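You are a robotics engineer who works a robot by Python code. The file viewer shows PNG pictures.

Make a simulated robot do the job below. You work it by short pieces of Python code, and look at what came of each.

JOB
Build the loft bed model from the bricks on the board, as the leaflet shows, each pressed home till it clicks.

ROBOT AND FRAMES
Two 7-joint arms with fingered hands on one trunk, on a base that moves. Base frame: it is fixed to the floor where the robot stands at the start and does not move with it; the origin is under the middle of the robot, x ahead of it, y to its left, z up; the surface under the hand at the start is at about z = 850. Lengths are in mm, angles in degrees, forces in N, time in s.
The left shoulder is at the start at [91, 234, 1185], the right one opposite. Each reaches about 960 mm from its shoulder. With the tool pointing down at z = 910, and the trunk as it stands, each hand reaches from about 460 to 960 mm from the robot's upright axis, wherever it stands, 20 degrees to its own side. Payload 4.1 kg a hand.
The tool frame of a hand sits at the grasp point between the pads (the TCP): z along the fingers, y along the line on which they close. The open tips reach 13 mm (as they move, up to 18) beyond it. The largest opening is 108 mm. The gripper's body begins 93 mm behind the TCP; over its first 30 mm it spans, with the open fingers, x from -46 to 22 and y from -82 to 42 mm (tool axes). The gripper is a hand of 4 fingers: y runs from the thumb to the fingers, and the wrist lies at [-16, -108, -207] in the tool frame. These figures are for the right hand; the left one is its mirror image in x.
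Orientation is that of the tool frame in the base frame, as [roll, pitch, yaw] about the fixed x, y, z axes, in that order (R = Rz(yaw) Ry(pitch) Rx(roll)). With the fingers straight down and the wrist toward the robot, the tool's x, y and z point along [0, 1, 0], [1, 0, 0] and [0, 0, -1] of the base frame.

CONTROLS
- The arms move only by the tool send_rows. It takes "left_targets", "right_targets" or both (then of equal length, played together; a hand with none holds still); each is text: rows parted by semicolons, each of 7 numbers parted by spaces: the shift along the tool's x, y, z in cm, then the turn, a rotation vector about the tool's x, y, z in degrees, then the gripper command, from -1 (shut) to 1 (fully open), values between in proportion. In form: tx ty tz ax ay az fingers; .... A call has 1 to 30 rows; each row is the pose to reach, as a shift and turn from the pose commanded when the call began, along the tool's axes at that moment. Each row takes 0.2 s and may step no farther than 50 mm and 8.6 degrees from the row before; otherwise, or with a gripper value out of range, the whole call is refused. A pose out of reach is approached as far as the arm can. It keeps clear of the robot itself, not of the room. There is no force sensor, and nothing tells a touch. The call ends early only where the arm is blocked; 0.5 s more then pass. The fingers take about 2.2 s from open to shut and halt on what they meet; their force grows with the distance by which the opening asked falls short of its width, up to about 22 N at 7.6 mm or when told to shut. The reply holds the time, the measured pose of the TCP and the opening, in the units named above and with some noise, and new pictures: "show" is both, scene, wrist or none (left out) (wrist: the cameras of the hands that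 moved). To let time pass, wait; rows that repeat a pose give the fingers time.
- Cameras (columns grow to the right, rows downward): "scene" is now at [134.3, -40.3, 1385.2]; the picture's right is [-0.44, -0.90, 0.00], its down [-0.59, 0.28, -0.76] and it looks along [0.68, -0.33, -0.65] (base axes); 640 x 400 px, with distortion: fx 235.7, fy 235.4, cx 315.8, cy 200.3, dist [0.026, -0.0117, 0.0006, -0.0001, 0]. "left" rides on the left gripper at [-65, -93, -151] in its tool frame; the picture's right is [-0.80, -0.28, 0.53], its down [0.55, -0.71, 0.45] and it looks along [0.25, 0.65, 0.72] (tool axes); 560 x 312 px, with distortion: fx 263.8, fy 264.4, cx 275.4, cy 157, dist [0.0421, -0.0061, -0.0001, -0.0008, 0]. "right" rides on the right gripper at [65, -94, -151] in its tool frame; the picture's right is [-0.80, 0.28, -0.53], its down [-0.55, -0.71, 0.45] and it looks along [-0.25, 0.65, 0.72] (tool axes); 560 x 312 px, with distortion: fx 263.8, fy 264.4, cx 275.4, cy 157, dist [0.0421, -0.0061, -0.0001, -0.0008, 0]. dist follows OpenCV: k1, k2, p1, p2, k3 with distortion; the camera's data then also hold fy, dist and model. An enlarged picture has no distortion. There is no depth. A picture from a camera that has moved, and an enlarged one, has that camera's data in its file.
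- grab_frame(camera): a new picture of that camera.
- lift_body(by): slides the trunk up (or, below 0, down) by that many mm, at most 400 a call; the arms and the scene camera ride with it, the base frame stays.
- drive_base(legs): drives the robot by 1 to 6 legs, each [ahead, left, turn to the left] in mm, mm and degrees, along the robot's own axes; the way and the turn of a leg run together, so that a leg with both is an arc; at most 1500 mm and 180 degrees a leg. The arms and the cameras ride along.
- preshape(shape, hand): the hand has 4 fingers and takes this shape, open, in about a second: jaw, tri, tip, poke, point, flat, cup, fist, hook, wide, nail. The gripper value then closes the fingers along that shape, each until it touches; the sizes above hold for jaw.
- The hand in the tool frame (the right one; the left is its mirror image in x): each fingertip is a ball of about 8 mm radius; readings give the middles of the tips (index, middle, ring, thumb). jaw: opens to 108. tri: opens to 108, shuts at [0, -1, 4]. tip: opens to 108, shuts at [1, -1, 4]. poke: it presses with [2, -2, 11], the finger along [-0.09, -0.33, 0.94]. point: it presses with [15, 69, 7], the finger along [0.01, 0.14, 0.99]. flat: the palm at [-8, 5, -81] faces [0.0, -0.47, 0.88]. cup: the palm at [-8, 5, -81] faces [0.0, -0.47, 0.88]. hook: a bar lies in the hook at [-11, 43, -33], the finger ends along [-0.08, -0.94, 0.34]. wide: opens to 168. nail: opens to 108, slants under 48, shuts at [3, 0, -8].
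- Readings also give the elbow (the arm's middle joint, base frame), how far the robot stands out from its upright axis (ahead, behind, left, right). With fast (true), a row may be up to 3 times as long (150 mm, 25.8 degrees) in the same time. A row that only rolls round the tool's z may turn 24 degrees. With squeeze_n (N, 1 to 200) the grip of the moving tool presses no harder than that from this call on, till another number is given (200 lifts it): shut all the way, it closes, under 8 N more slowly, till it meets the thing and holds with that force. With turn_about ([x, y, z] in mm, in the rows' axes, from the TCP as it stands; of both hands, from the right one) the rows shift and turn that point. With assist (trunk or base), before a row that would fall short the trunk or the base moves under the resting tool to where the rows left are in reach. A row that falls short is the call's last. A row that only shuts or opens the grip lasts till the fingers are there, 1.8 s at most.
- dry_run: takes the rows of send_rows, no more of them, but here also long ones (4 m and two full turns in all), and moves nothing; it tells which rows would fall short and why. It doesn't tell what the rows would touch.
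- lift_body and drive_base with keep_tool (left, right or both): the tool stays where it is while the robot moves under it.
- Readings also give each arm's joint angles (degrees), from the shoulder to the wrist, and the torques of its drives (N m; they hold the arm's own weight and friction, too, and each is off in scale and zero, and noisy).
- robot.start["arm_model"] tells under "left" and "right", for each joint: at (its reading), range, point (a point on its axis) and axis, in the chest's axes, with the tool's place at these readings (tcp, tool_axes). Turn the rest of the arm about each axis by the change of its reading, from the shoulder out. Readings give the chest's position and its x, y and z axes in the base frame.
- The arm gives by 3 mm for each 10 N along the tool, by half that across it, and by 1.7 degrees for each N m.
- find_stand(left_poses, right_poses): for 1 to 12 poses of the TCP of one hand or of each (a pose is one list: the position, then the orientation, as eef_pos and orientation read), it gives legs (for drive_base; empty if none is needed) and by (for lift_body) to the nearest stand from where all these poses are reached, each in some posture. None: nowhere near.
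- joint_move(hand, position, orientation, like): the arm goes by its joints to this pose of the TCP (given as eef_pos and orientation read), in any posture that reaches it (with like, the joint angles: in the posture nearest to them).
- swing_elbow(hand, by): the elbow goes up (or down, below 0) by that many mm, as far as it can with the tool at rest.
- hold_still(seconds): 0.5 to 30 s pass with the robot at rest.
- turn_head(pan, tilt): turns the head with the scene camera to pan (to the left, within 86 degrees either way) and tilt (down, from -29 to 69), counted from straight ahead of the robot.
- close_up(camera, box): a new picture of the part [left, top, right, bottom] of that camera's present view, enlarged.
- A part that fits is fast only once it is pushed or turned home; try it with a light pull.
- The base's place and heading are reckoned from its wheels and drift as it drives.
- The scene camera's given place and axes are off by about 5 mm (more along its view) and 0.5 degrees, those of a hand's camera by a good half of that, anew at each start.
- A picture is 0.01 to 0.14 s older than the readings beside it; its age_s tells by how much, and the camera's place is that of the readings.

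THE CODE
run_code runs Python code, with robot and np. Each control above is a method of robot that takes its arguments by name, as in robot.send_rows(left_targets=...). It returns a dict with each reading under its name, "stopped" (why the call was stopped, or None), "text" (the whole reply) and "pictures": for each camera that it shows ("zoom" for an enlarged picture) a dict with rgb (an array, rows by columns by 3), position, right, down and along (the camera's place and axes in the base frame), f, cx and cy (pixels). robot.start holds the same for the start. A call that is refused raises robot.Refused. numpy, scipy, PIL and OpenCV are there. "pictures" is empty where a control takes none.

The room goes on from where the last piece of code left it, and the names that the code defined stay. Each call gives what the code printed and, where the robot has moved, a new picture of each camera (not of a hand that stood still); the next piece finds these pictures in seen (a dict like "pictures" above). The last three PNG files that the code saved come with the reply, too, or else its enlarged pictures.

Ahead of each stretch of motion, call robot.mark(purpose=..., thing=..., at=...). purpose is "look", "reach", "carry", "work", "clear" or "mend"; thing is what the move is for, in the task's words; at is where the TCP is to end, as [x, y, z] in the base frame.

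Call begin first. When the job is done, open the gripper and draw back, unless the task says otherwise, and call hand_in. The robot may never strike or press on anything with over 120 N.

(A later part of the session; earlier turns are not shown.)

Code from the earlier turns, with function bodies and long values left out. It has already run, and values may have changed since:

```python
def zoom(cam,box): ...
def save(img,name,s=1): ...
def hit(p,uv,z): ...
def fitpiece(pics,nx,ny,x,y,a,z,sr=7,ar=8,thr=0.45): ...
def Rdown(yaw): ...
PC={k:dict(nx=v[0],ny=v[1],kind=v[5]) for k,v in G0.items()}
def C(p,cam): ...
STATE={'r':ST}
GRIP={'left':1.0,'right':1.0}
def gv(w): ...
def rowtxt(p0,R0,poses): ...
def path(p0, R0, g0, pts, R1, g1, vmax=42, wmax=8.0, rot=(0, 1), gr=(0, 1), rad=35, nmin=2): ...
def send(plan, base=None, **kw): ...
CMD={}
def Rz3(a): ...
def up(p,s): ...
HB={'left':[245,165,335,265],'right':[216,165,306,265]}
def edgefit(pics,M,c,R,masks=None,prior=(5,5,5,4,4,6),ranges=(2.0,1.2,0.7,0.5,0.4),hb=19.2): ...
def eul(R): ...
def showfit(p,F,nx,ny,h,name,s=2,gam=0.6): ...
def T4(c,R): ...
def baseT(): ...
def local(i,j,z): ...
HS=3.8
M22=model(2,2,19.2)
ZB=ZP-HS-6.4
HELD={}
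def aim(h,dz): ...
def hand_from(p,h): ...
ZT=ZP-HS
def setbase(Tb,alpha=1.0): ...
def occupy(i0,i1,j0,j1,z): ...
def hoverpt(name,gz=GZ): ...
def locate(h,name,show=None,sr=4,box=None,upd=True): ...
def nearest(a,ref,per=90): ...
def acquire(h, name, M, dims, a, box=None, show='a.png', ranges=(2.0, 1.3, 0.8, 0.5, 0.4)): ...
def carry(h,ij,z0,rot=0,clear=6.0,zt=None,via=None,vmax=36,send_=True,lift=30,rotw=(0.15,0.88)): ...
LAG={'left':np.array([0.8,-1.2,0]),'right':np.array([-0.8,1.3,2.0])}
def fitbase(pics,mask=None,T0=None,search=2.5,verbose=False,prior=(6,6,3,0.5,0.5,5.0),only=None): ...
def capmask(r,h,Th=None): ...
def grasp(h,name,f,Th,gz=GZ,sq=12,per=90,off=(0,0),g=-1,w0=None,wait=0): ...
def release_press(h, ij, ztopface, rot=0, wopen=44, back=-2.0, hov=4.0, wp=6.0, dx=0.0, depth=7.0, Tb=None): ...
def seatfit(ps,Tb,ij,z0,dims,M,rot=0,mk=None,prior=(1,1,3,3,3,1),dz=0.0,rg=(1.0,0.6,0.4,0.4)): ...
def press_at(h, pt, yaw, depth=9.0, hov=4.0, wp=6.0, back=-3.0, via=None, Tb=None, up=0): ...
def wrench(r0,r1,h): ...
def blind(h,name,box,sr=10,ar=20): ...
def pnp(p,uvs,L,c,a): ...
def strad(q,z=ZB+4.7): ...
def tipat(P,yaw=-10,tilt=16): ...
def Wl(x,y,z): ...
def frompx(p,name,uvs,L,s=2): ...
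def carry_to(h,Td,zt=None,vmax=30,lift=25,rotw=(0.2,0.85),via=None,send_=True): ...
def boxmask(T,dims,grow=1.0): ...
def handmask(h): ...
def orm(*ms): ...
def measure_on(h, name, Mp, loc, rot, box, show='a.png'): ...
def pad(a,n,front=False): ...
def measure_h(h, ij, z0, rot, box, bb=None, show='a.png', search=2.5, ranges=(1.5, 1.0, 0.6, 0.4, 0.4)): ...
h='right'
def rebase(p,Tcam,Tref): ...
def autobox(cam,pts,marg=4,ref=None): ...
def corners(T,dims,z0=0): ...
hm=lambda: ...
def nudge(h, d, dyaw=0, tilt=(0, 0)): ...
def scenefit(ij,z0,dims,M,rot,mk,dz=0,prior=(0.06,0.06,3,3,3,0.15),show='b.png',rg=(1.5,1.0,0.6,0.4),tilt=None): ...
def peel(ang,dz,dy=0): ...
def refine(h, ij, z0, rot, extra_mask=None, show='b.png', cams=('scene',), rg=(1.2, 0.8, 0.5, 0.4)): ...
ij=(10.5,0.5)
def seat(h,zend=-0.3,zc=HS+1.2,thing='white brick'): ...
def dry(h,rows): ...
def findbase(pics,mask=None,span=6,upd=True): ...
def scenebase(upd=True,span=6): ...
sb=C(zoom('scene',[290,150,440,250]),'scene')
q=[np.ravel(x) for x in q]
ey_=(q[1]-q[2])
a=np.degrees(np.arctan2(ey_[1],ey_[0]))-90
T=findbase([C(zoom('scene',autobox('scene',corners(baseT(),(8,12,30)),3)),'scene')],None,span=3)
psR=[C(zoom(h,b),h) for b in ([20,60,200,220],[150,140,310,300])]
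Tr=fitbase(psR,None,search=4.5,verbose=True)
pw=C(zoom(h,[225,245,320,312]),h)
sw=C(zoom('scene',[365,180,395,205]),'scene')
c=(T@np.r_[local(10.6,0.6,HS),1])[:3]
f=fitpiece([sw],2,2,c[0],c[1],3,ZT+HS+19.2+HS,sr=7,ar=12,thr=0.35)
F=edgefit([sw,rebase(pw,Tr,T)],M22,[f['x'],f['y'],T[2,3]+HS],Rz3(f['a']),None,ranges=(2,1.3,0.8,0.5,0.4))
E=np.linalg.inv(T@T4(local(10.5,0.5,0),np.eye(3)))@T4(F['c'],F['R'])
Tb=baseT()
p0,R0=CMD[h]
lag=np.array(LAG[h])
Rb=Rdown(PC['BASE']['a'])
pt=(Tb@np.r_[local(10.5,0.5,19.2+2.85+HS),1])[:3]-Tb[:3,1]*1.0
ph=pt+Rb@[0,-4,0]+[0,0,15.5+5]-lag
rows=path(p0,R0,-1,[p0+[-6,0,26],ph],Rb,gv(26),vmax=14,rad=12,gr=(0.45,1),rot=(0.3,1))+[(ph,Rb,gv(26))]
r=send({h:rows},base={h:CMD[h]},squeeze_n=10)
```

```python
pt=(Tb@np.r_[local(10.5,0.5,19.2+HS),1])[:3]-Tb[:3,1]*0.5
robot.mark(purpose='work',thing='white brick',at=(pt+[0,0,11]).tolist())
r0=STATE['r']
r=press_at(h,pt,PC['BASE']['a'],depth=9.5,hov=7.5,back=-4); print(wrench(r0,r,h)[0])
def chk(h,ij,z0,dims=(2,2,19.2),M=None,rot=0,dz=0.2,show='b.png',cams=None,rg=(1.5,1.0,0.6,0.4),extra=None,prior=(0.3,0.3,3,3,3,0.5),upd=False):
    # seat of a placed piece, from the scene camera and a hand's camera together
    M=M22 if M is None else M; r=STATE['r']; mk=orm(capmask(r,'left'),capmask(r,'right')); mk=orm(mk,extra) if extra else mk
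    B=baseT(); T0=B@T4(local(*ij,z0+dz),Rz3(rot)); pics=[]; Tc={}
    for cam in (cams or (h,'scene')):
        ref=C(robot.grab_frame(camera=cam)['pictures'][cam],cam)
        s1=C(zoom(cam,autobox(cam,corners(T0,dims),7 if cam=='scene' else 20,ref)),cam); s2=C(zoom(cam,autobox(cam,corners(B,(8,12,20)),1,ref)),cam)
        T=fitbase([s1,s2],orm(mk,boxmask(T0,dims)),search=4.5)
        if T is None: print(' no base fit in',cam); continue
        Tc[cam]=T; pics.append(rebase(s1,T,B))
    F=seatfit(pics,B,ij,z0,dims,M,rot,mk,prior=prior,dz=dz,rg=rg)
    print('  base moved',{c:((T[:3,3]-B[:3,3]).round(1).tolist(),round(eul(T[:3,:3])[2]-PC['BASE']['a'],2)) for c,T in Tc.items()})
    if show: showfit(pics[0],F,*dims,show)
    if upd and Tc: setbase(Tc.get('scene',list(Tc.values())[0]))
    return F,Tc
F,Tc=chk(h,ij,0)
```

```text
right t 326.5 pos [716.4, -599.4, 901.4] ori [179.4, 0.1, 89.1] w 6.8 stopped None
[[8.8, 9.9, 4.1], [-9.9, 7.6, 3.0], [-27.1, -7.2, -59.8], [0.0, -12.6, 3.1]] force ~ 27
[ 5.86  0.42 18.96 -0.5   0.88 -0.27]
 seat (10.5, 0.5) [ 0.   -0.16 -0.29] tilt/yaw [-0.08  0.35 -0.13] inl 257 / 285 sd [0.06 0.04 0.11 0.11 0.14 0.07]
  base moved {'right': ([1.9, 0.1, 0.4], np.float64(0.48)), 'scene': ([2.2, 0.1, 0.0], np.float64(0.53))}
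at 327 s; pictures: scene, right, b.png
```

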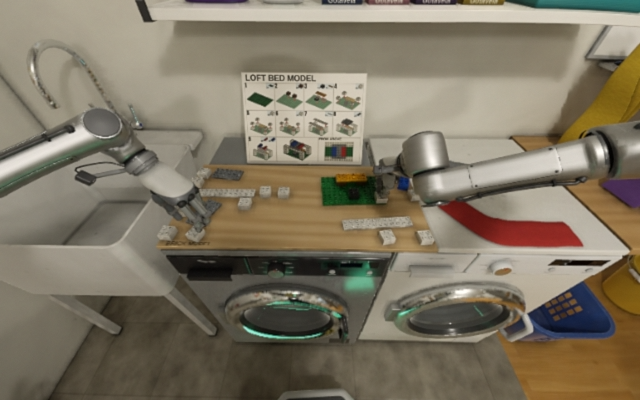

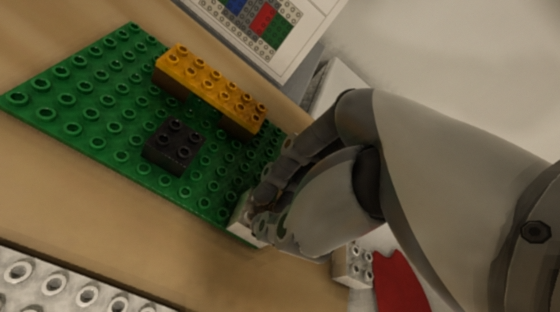

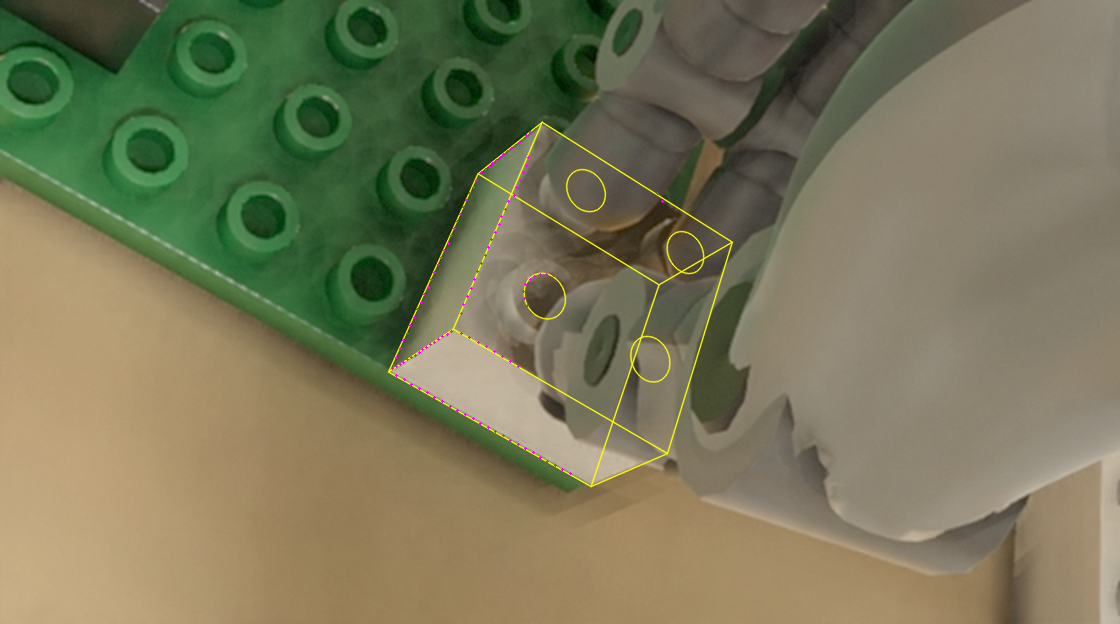

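```python
occupy(10,11,0,1,19.2)
def leave(h,name,yaw,w=52,zt=None,extra=None,thing='white brick'):
    p0,R0=CMD[h]; tg=hoverpt(name)-LAG[h]; zt=zt or max(p0[2]+38,tg[2]+15)
    rows=path(p0,R0,GRIP[h],[np.r_[p0[:2],zt]]+(extra or [])+[np.r_[tg[:2],max(min(zt,tg[2]+45),tg[2]+10)],tg],Rdown(yaw),gv(w),rot=(0.2,0.92),gr=(0.22,0.9),rad=25)
    o=robot.dry_run(**{h+'_targets':rowtxt(*CMD[h],rows[:30])})
    if 'every row is in reach' not in o['text']: print(o['text'][:500]); return None
    robot.mark(purpose='reach',thing=thing,at=(tg+LAG[h]).tolist())
    return send({h:rows},base={h:CMD[h]})
r=leave(h,'W12',PC['W12']['a']+90)
T,s2=scenebase(); 
fL,ThL,ps=locate('left','W5',show='a.png'); fR,ThR,ps=locate('right','W12',show='b.png')
```

```text
right t 331.0 pos [576.7, -582.1, 923.4] ori [179.8, 0.1, -171.7] w 50.2 stopped None
 base 77 [ 769.  -521.8  868.1] [-0.03 -0.03 -0.41] moved [2.1 0.1 0.4]
 locate W5 [-2.91  0.84  0.    4.    0.03  0.72] lag [-1.9  0.4 -1. ] read [-1.2 -0.7 -0.9]
 locate W12 [-1.61 -0.52 -0.18  4.    0.05  0.68] lag [-1.9  0.2  1.7] read [-0.9  1.3  2.3]
at 331 s; pictures: scene, right, a.png, b.png
```

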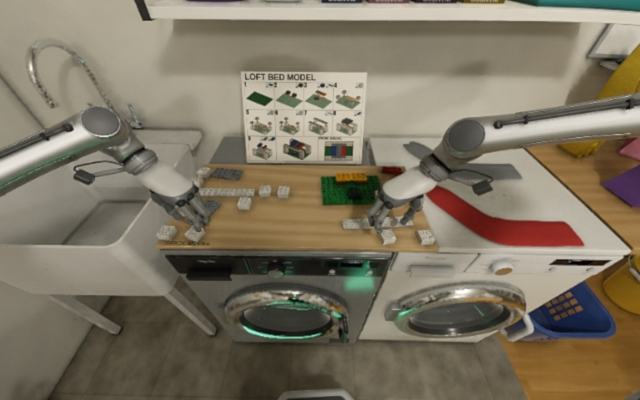

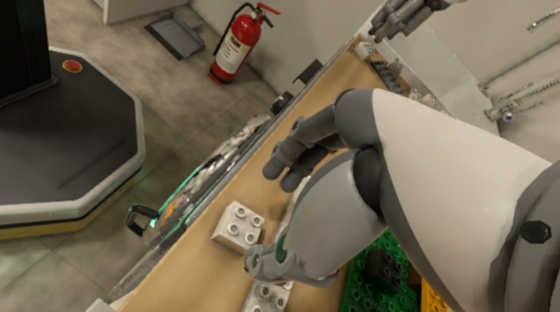

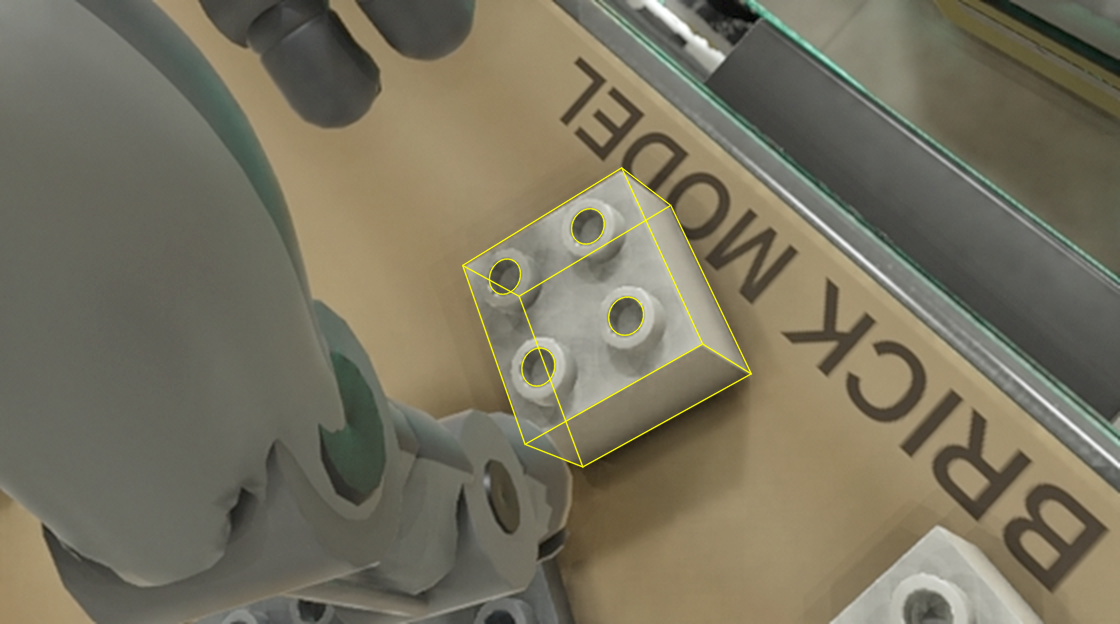

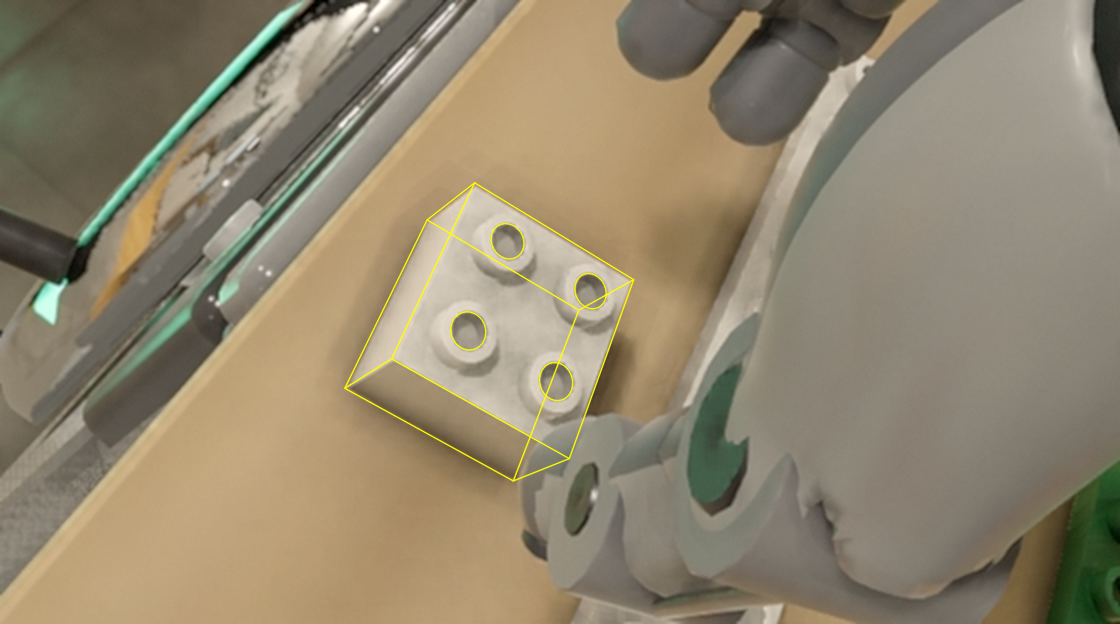

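```python
def locate2(h,name,M=None,dims=(2,2,19.2),box=None,show=None,sr=4):
    M=M22 if M is None else M
    f,Th,ps=locate(h,name,sr=sr,box=box)
    if f is None: return None,Th
    mk=capmask(STATE['r'],h,Th); F=edgefit(ps,M,[f['x'],f['y'],ZB],Rz3(f['a']),[mk]*len(ps),prior=(5,5,1.5,0.3,0.3,5),ranges=(1.2,0.8,0.5,0.4),hb=dims[2])
    g=dict(f); g.update(x=F['c'][0],y=F['c'][1],a=nearest(eul(F['R'])[2],f['a'],360),dz=F['c'][2]-ZB); print('  free fit',np.round([g['x']-f['x'],g['y']-f['y'],g['dz'],g['a']-f['a']],2),F['inl'],'/',F['n'])
    if show: showfit(ps[0],F,*dims,show)
    return g,Th
OFF={'right':(0.5,-1.1),'left':(-0.5,-1.1)}
def pick(h,name,gz=17.5,thing='white brick'):
    f,Th=locate2(h,name)
    if f is None: print('not found'); return None
    robot.mark(purpose='reach',thing=thing,at=[f['x'],f['y'],ZB+gz])
    r=grasp(h,name,f,Th,gz=gz+0.7*f['dz'],sq=22,off=OFF[h])
    F,Th=acquire(h,name,M22,(2,2,19.2),f['a'],show='a.png'); print(' in-hand tilt',eul(HELD[h]['T'][:3,:3]).round(1)); return F
F=pick('left','W5')
```

```text
locate W5 [-2.91  0.84  0.    4.    0.04  0.72] lag [-1.9  0.4 -1. ] read [-1.2 -0.7 -0.9]
  free fit [ 0.24 -0.12 -0.42 -0.15] 241 / 260
left t 333.8 pos [609.5, -85.8, 881.8] ori [179.9, -0.1, -22.7] w 16.8 stopped None
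[[-10.1, 13.9, 5.6], [9.4, 15.8, 4.5], [27.0, -8.5, -59.9], [2.3, -23.9, 3.2]]
 gripped: z -0.74 tilt [ 0.1  0.1 -4.3] inhand [ 0.4 -2.6 19.9] inl 134 / 167 lag [-2.1 -0.6  0.9]
 in-hand tilt [-179.8   -0.1    4.4]
at 334 s; pictures: scene, left, a.png
```

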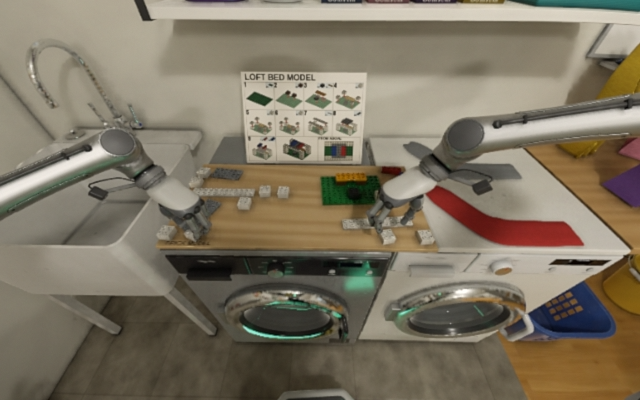

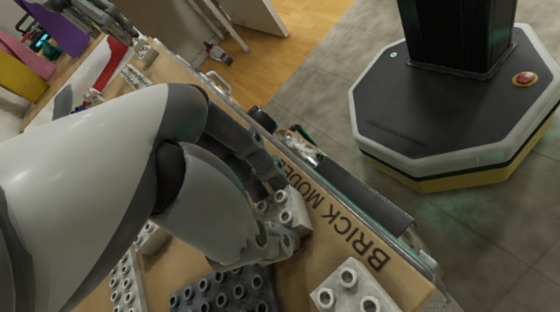

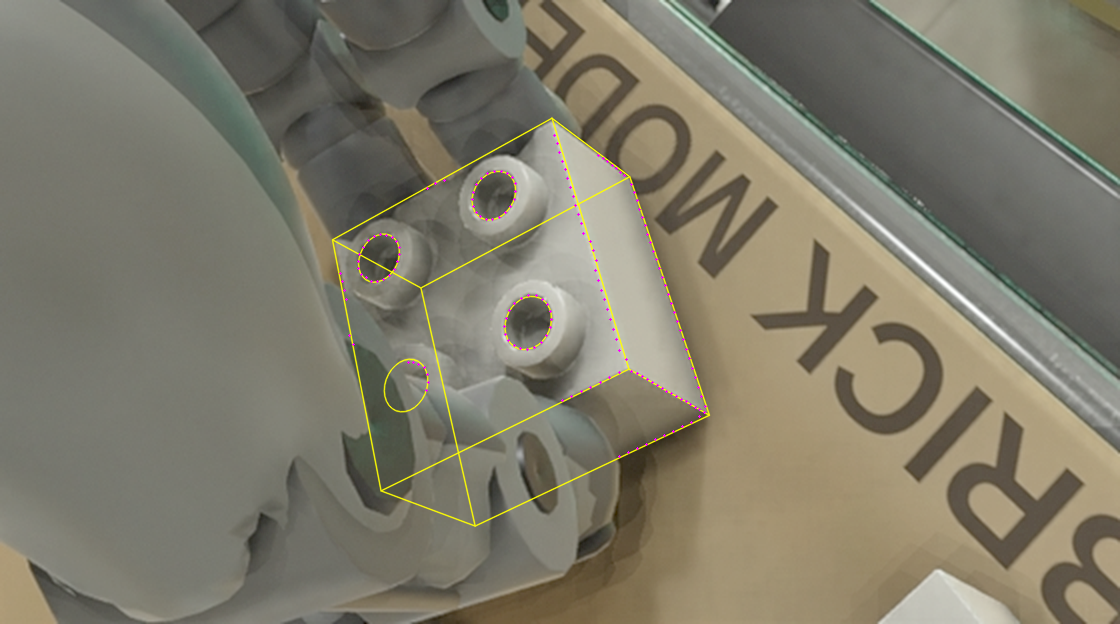

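```python
def meas(h,ij,z0,rot=0,cams=('scene',),show='a.png',extra=None,rg0=(3.0,2.0,1.3,0.8,0.5,0.4),box=None):
    # all pictures first (a held brick may creep), then: piece in the hand, base plate, joint fit
    H=HELD[h]; r=STATE['r']; B=baseT(); o='left' if h=='right' else 'right'
    ps=[C(zoom(h,b),h) for b in (box or [HB[h]])]; Th=hand_from(ps[0],h); T0=Th@H['T']
    ref=C(robot.grab_frame(camera=h)['pictures'][h],h); bx=autobox(h,corners(B,(8,12,0)),1,ref)
    w,hh=bx[2]-bx[0],bx[3]-bx[1]
    bb=[[bx[0],bx[1],bx[2],bx[1]+hh*3//5],[bx[0],bx[1]+hh*2//5,bx[2],bx[3]]] if w<1.8*hh else [bx]
    pb=[C(zoom(h,b),h) for b in bb]; oth={}
    for cam in cams:
        ref=C(robot.grab_frame(camera=cam)['pictures'][cam],cam)
        oth[cam]=[C(zoom(cam,autobox(cam,corners(T0,H['dims']),8 if cam=='scene' else 22,ref)),cam),C(zoom(cam,autobox(cam,corners(B,(8,12,20)),1,ref)),cam)]
    mk=orm(capmask(r,h,Th),capmask(r,o)); mk=orm(mk,extra(Th)) if extra else mk
    F=edgefit(ps,H['M'],T0[:3,3],T0[:3,:3],[mk]*len(ps),ranges=rg0,hb=H['dims'][2]); Tp=T4(F['c'],F['R']); q1=(F['inl'],F['n'])
    m3=orm(mk,boxmask(Tp,H['dims']))
    Tb=fitbase(ps+pb,m3,search=4.5)
    if Tb is None: Tb=findbase(ps+pb,m3,5,upd=False)
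    pics=list(ps)
    for cam,pp in oth.items():
        Ts=fitbase(pp,m3,search=4.5)
        if Ts is None: Ts=fitbase(pp,m3,T0=Tb,search=4.5)
        if Ts is not None: pics.append(rebase(pp[0],Ts,Tb))
        else: print(' no base fit in',cam)
    G=edgefit(pics,H['M'],F['c'],F['R'],[mk]*len(pics),ranges=(1.2,0.8,0.5,0.4),hb=H['dims'][2]); Tj=T4(G['c'],G['R'])
    Tn=np.linalg.inv(Th)@Tp; slip=Tn[:3,3]-H['T'][:3,3]; H['T']=Tn
    Ei=np.linalg.inv(Tb@T4(local(*ij,z0),np.eye(3))); E=Ei@Tj; err=np.r_[E[:3,3],eul(E[:3,:3]@Rz3(-rot))]
    print(' off',err[:3].round(2),'tilt/yaw',err[3:].round(2),'(own',(Ei@Tp)[:3,3].round(1),q1,') inl',G['inl'],'/',G['n'],[len(d[1]) for d in G['data']],'slip',slip.round(2),'inhand',Tn[:3,3].round(1),'base',(Tb[:3,3]-B[:3,3]).round(1),round(eul(Tb[:3,:3])[2]-PC['BASE']['a'],2),'lag',(Th[:3,3]-CMD[h][0]).round(1))
    if show: showfit(ps[0],G,*H['dims'],show); showfit(pics[-1],G,*H['dims'],'b.png')
    H.update(Tp=Tj,Td=Tb@T4(local(*ij,z0),Rz3(rot)),err=err,Tb=Tb,F=F,ps=ps,Th=Th,slip=slip,q=q1[0]/max(1,q1[1]),nq=q1[1]); return err
def bring(h,ij,z0,rot,clear=5.0,zt=None,via=None,thing='white brick',rotw=(0.15,0.88)):
    rows=carry(h,ij,z0,rot,clear=clear,zt=zt,via=via,send_=False,rotw=rotw)
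    o=robot.dry_run(**{h+'_targets':rowtxt(*CMD[h],rows[:30])})
    if 'every row is in reach' not in o['text']: print(o['text'][:500]); return None
    robot.mark(purpose='carry',thing=thing,at=(rows[-1][0]+LAG[h]).tolist())
    return send({h:rows},base={h:CMD[h]})
h='left'; ij=(0.5,0.5); z0=0; rot=0
r=bring(h,ij,z0,rot); err=meas(h,ij,z0,rot)
```

```text
left t 338.4 pos [721.6, -442.8, 897.0] ori [179.7, -0.1, 4.0] w 14.9 stopped None
 off [1.29 0.21 9.56] tilt/yaw [2.94 0.09 1.13] (own [1.3 0.2 9.5] (150, 153) ) inl 326 / 344 [154, 190] slip [-0.33  0.57 -1.38] inhand [ 0.1 -2.  18.5] base [-1.8 -1.4  0.9] 0.05 lag [-1.  -1.3  0.5]
at 338 s; pictures: scene, left, a.png, b.png
```

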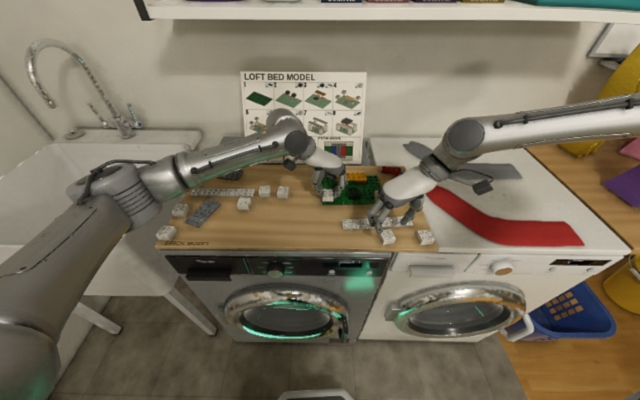

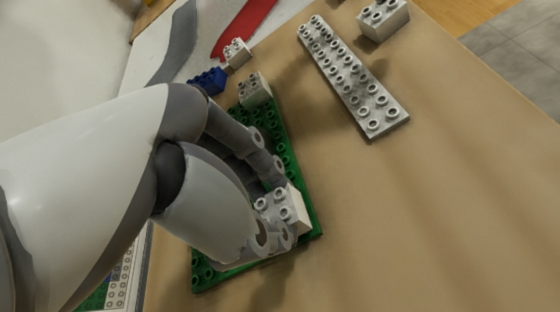

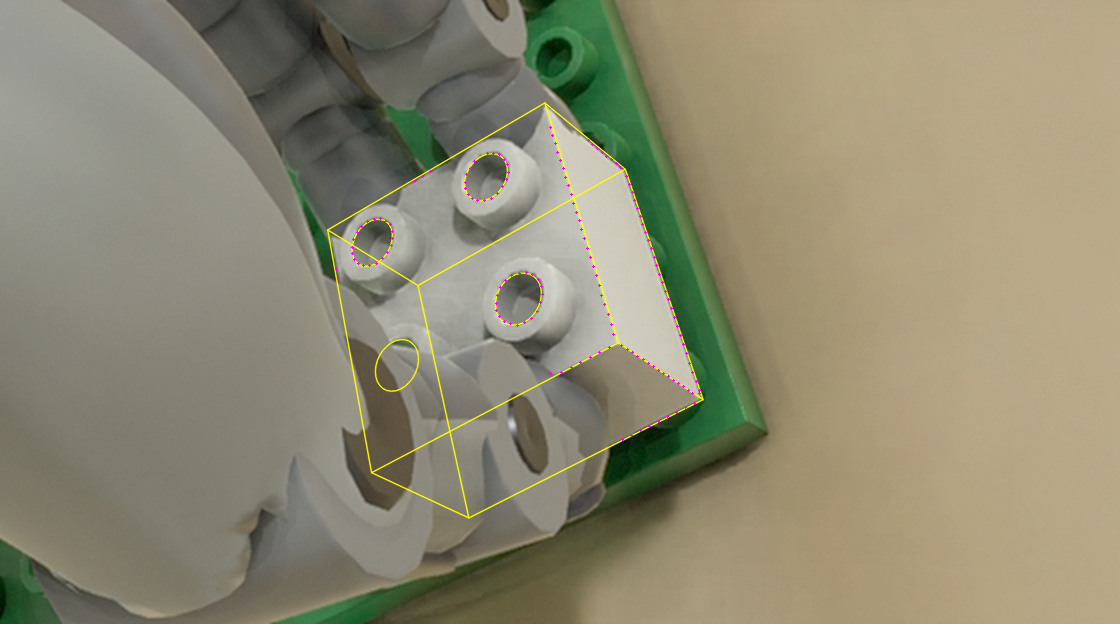

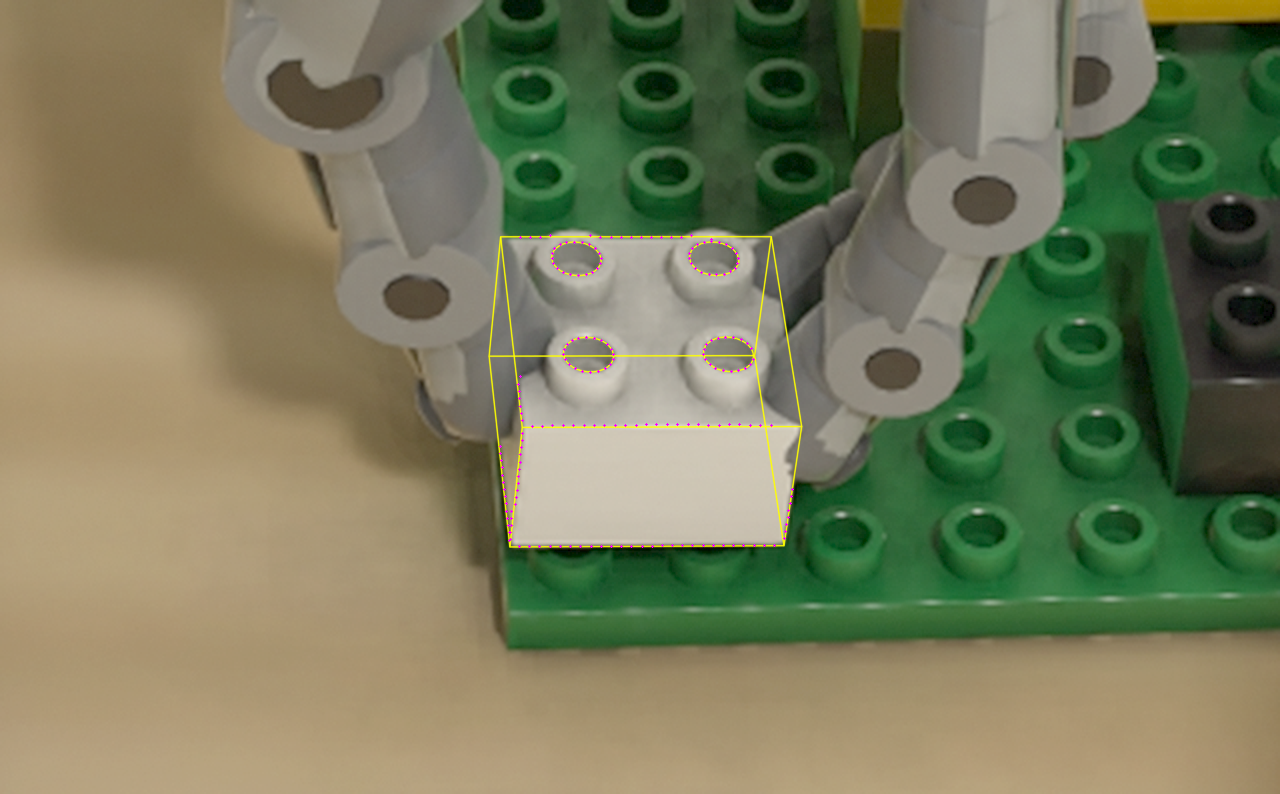

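```python
def approach(h,zc=HS+1.3,thing='white brick'):
    p1,R1=aim(h,zc); p0,R0=CMD[h]; g=GRIP[h]
    robot.mark(purpose='carry',thing=thing,at=(p1+LAG[h]).tolist())
    return send({h:path(p0,R0,g,[p1],R1,g,vmax=5,wmax=3,nmin=1)},base={h:CMD[h]})
def seat(h,zend=0.3,thing='white brick'):
    z=HELD[h]['err'][2]; zc=min(z,HS+1.0); p1,R1=aim(h,zc); p2,R2=aim(h,zend); g=GRIP[h]
    robot.mark(purpose='carry',thing=thing,at=(p2+LAG[h]).tolist())
    rows=[(p1,R1,g)]+[(p1+(p2-p1)*t,R1,g) for t in (0.2,0.6,1.0)]
    return send({h:rows},base={h:CMD[h]})
def good(h): H=HELD[h]; return H['q']>0.8 and H['nq']>60 and np.linalg.norm(H['slip'])<1.0
r=approach(h); err=meas(h,ij,z0,rot,show=None)
if good(h) and np.hypot(*err[:2])<1.5:
    r=seat(h); err=meas(h,ij,z0,rot)
```

```text
left t 339.3 pos [721.1, -442.6, 891.8] ori [176.8, 0.0, 2.9] w 15.0 stopped None
 off [ 0.96 -0.13  5.08] tilt/yaw [-0.27  0.32  1.25] (own [0.8 0.3 5.6] (151, 161) ) inl 342 / 358 [159, 199] slip [ 0.28 -0.01 -0.11] inhand [ 0.4 -2.  18.4] base [-2.  -1.2  0.2] 0.04 lag [-0.6 -0.8  0.5]
left t 340.8 pos [717.6, -443.4, 887.8] ori [176.7, -0.4, 1.6] w 14.4 stopped None
 off [ 0.7  -0.14  2.36] tilt/yaw [-2.    0.34 -0.16] (own [0.5 0.3 3.2] (152, 165) ) inl 267 / 342 [157, 185] slip [-0.77 -0.07 -1.64] inhand [-0.4 -2.1 16.7] base [-3.  -0.5  0.9] 0.48 lag [-0.9 -0.6  1.7]
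at 344 s; pictures: scene, left, a.png, b.png
```

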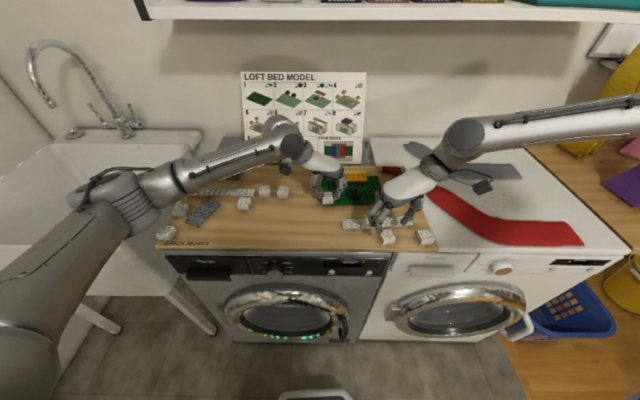

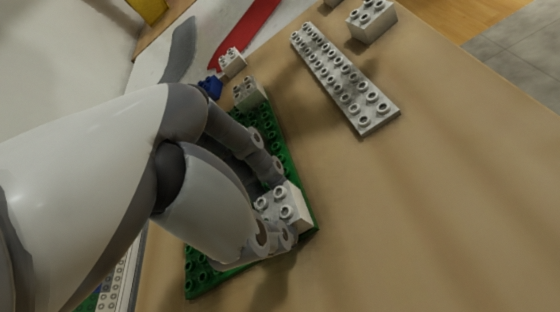

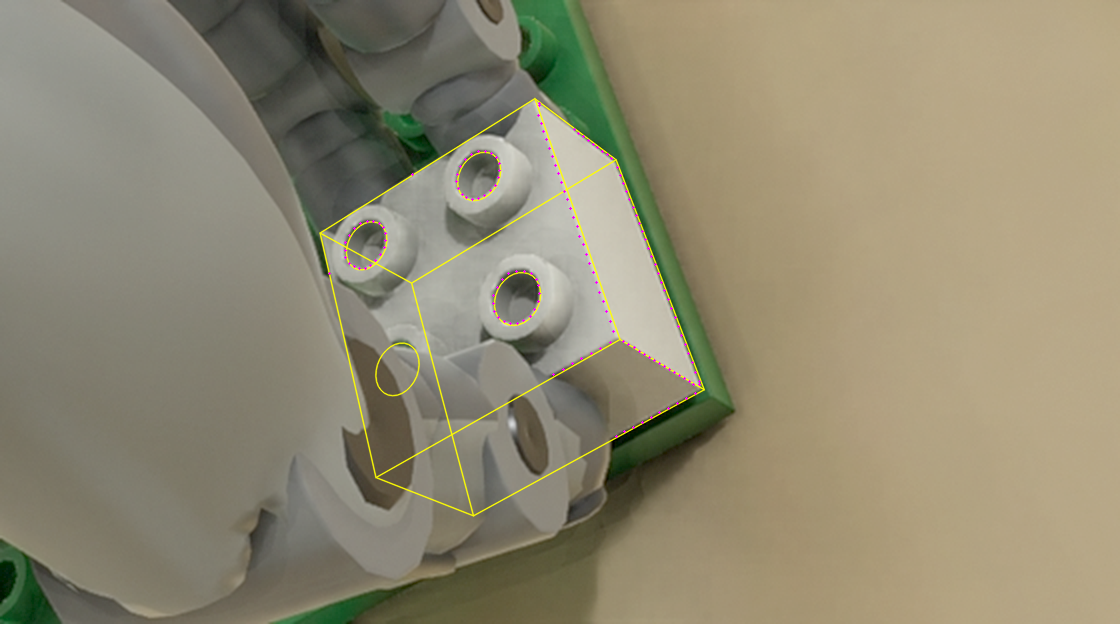

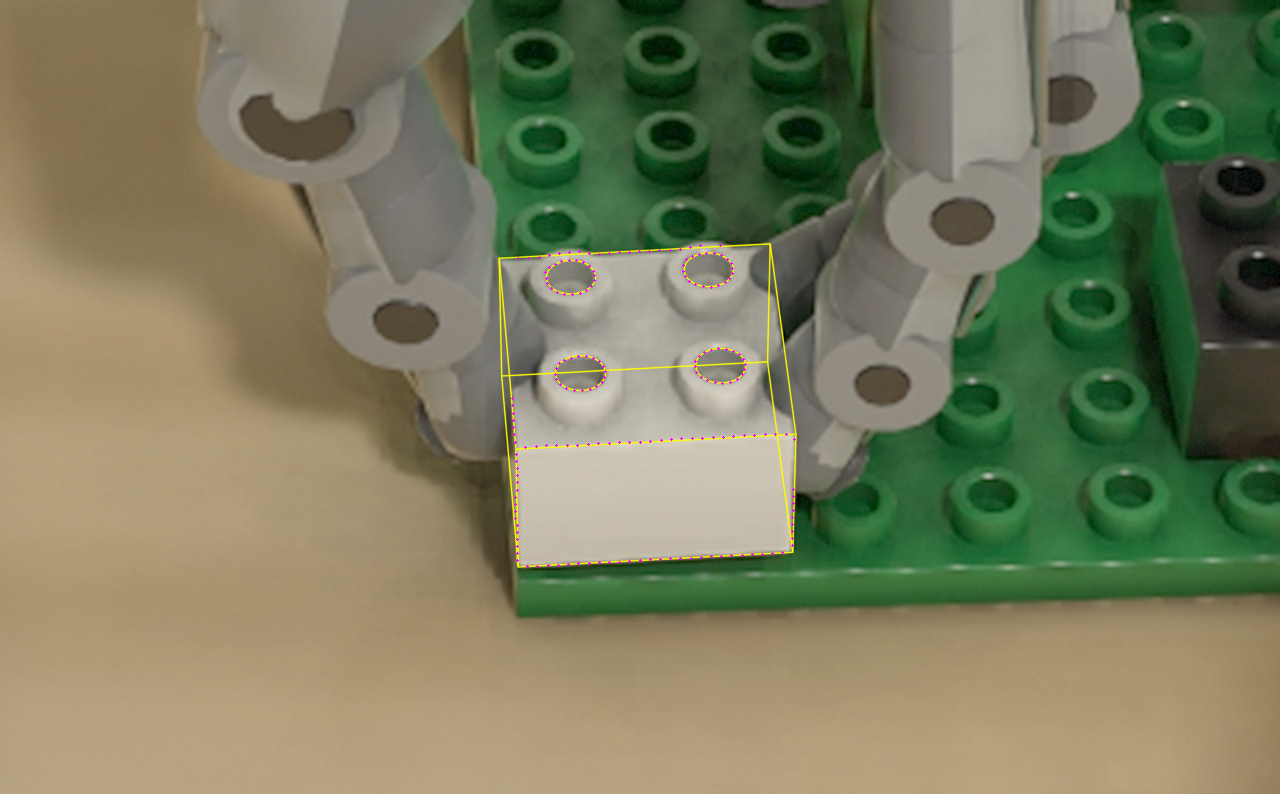

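```python
def finish(h,ij,z0,hrot,depth=9.5,thing='white brick',back=-4):
    Tb=HELD[h]['Tb'].copy(); Tb[2,3]=ZT; setbase(Tb); r0=STATE['r']
    robot.mark(purpose='work',thing=thing,at=((Tb@np.r_[local(*ij,z0+19.2+HS+11),1])[:3]).tolist())
    r=release_press(h,ij,z0+19.2,rot=hrot,depth=depth,back=back,Tb=Tb)
    F,Tc=chk(h,ij,z0); B=baseT(); E=np.linalg.inv(B@T4(local(*ij,z0),np.eye(3)))@T4(F['c'],F['R']); e=np.r_[E[:3,3],eul(E[:3,:3])]
    return abs(e[2])<0.4 and abs(e[3:5]).max()<0.8 and F['inl']>80
ok=finish(h,ij,z0,-90); print(ok)
```

```text
left t 349.5 pos [717.3, -442.3, 900.0] ori [179.3, -0.3, 0.2] w 7.7 stopped None
[[-9.5, 11.5, 4.3], [8.8, 8.7, 2.9], [27.0, -6.9, -60.0], [0.2, -11.9, 3.2]] force ~ 22
 seat (0.5, 0.5) [ 0.31  0.11 -0.69] tilt/yaw [ 0.32  0.77 -0.1 ] inl 260 / 276 sd [0.04 0.04 0.07 0.13 0.14 0.09]
  base moved {'left': ([-1.7, -1.6, 1.2], np.float64(0.07)), 'scene': ([0.5, -1.0, -0.4], np.float64(-0.07))}
False
at 349 s; pictures: scene, left, b.png
```

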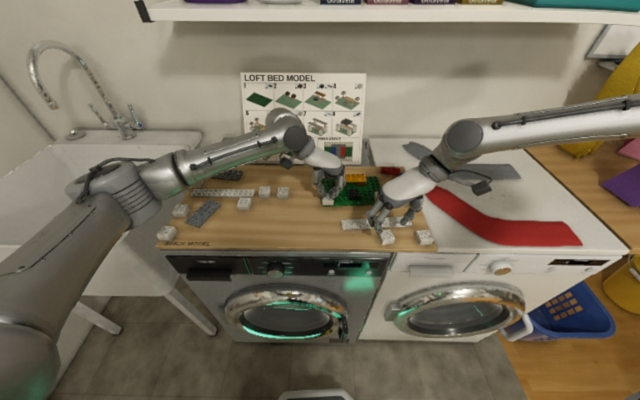

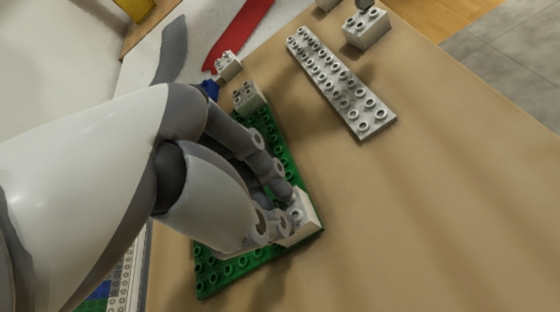

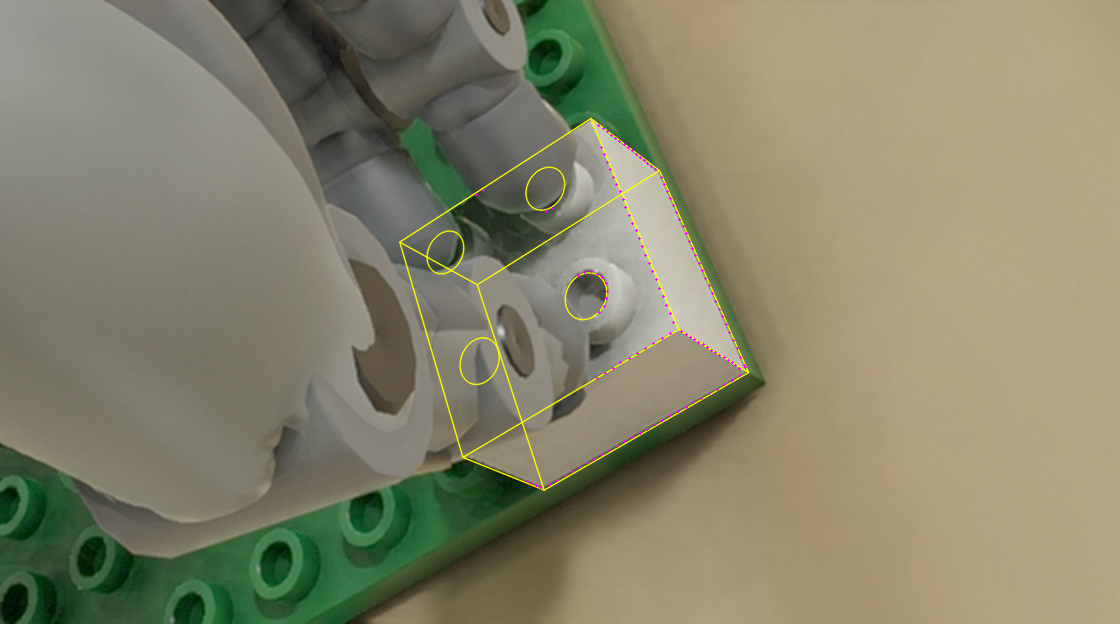

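```python
F,Ts=scenefit(ij,0,(2,2,19.2),M22,0,capmask(STATE['r'],'left'),dz=0.0,show=None)
E=np.linalg.inv(Ts@T4(local(*ij,0),np.eye(3)))@T4(F['c'],F['R'])
if E[2,3]<0.3:
    occupy(0,1,0,1,19.2); r=leave('left','W6',PC['W6']['a']-90); T,s2=scenebase()
    F,Ts=scenefit(ij,0,(2,2,19.2),M22,0,capmask(STATE['r'],'left'),dz=0.0,show='a.png')
    F,Ts=scenefit((10.5,0.5),0,(2,2,19.2),M22,0,capmask(STATE['r'],'right'),dz=0.0,show='b.png')
```

```text
seat (0.5, 0.5) [ 0.    0.12 -0.74] tilt/yaw [0.08 1.49 0.04] inl 126 / 142 sd [0.06 0.04 0.12 0.13 0.22 0.1 ]
left t 352.5 pos [716.3, -197.7, 922.5] ori [-179.9, -0.2, -4.8] w 48.8 stopped None
 base 75 [ 765.9 -520.6  867.9] [-0.01 -0.08 -0.46] moved [-0.1  1.7  0.1]
 seat (0.5, 0.5) [-0.01  0.09 -0.04] tilt/yaw [0.09 0.2  0.04] inl 241 / 280 sd [0.06 0.03 0.08 0.1  0.15 0.08]
 seat (10.5, 0.5) [-0.03 -0.07  0.04] tilt/yaw [-0.37 -0.48  0.03] inl 109 / 129 sd [0.06 0.04 0.11 0.15 0.26 0.1 ]
at 353 s; pictures: scene, left, a.png, b.png
```

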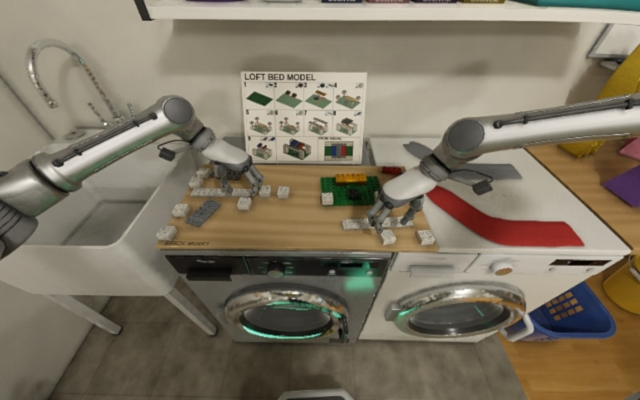

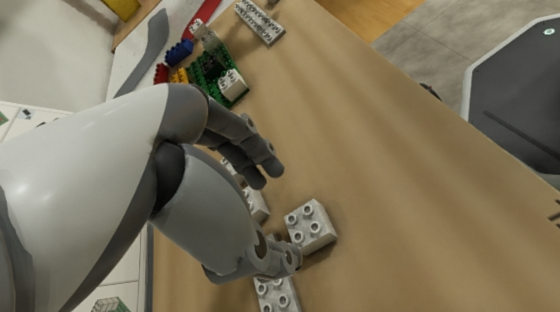

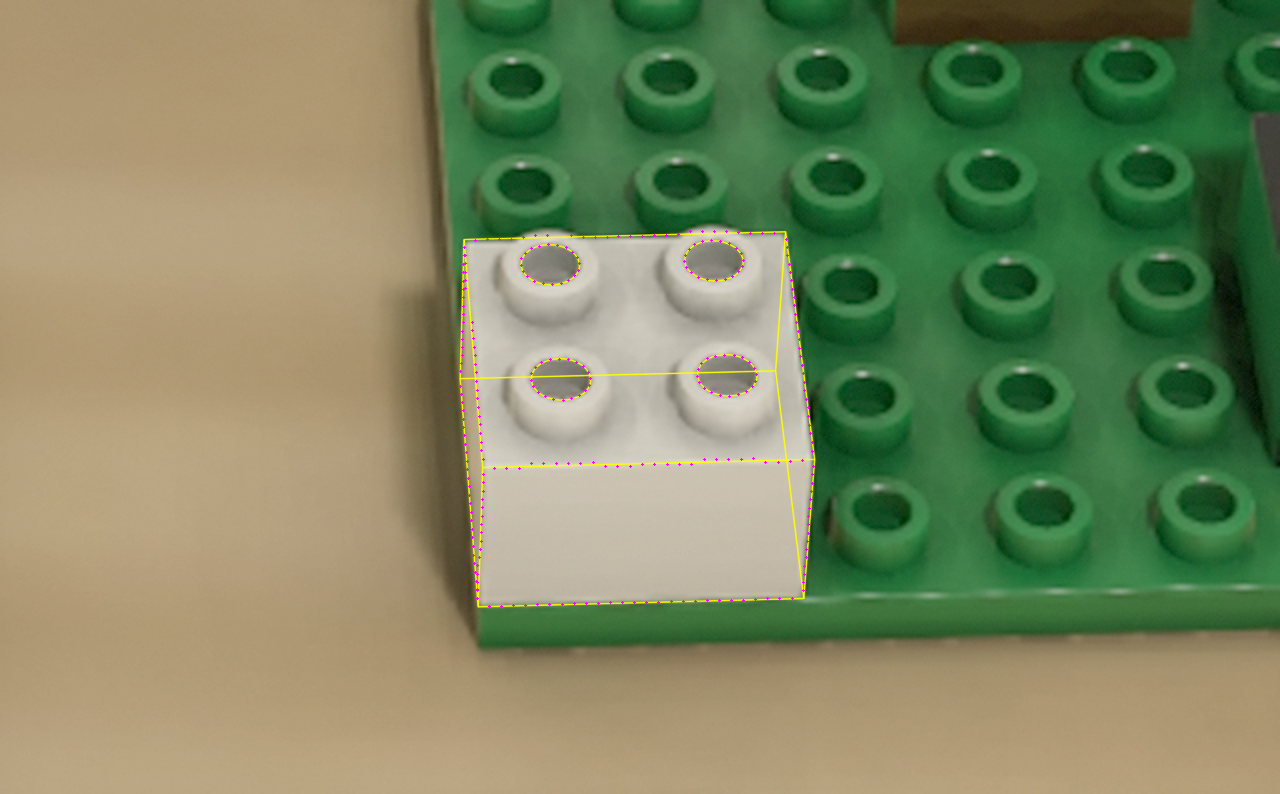

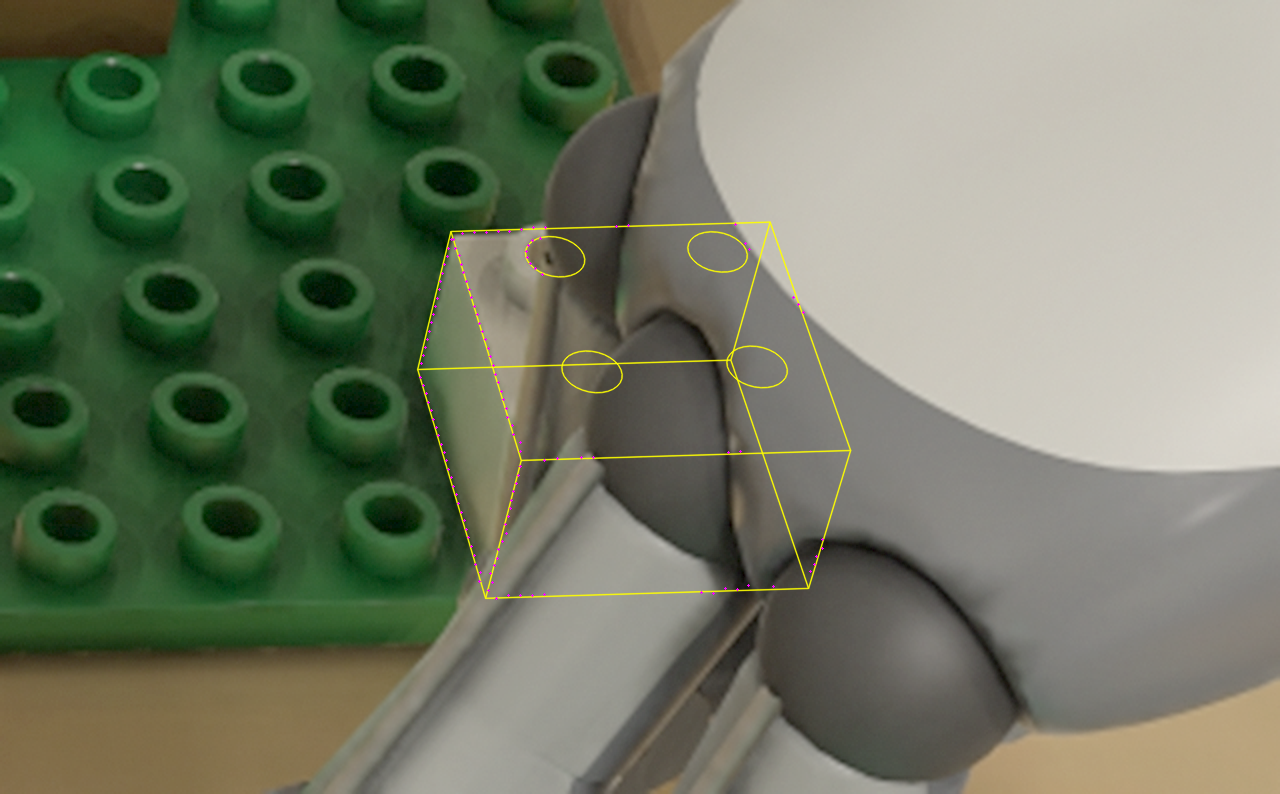

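```python
h='right'; ij=(10.5,6.5); z0=0; rot=-90
F=pick(h,'W12')
T=HELD[h]['T']
if F is not None and F['inl']>90 and 15<T[2,3]<22.5 and abs(T[0,3])<4:
    r=bring(h,ij,z0,rot,zt=930); err=meas(h,ij,z0,rot)
```

```text
locate W12 [ 0.49  1.09 -0.29  4.    0.03  0.68] lag [-0.1  0.3  2.7] read [-0.9 -0.4  1.9]
  free fit [ 0.14 -0.25  0.13  0.21] 233 / 252
right t 355.5 pos [576.5, -583.1, 878.3] ori [-179.9, -0.3, -171.6] w 18.5 stopped None
[[9.8, 15.3, 4.8], [-9.7, 16.7, 4.0], [-27.1, -7.2, -59.8], [-1.7, -21.6, 3.5]]
 gripped: z 0.06 tilt [0.1 0.3 4.2] inhand [-1.3 -2.  19. ] inl 150 / 160 lag [-1.3  1.   4.1]
 in-hand tilt [-179.8   -0.1  175.7]
right t 360.4 pos [816.4, -597.5, 894.0] ori [-179.8, -0.2, 85.2] w 15.6 stopped None
 off [ 1.29  0.62 10.14] tilt/yaw [-0.38  4.15 -2.2 ] (own [ 1.   0.8 10.7] (137, 150) ) inl 253 / 286 [150, 136] slip [ 0.51 -0.1  -2.09] inhand [-0.8 -2.1 16.9] base [ 0.1 -0.2  0.4] -0.08 lag [-0.1  0.5  2.5]
at 360 s; pictures: scene, right, a.png, b.png
```

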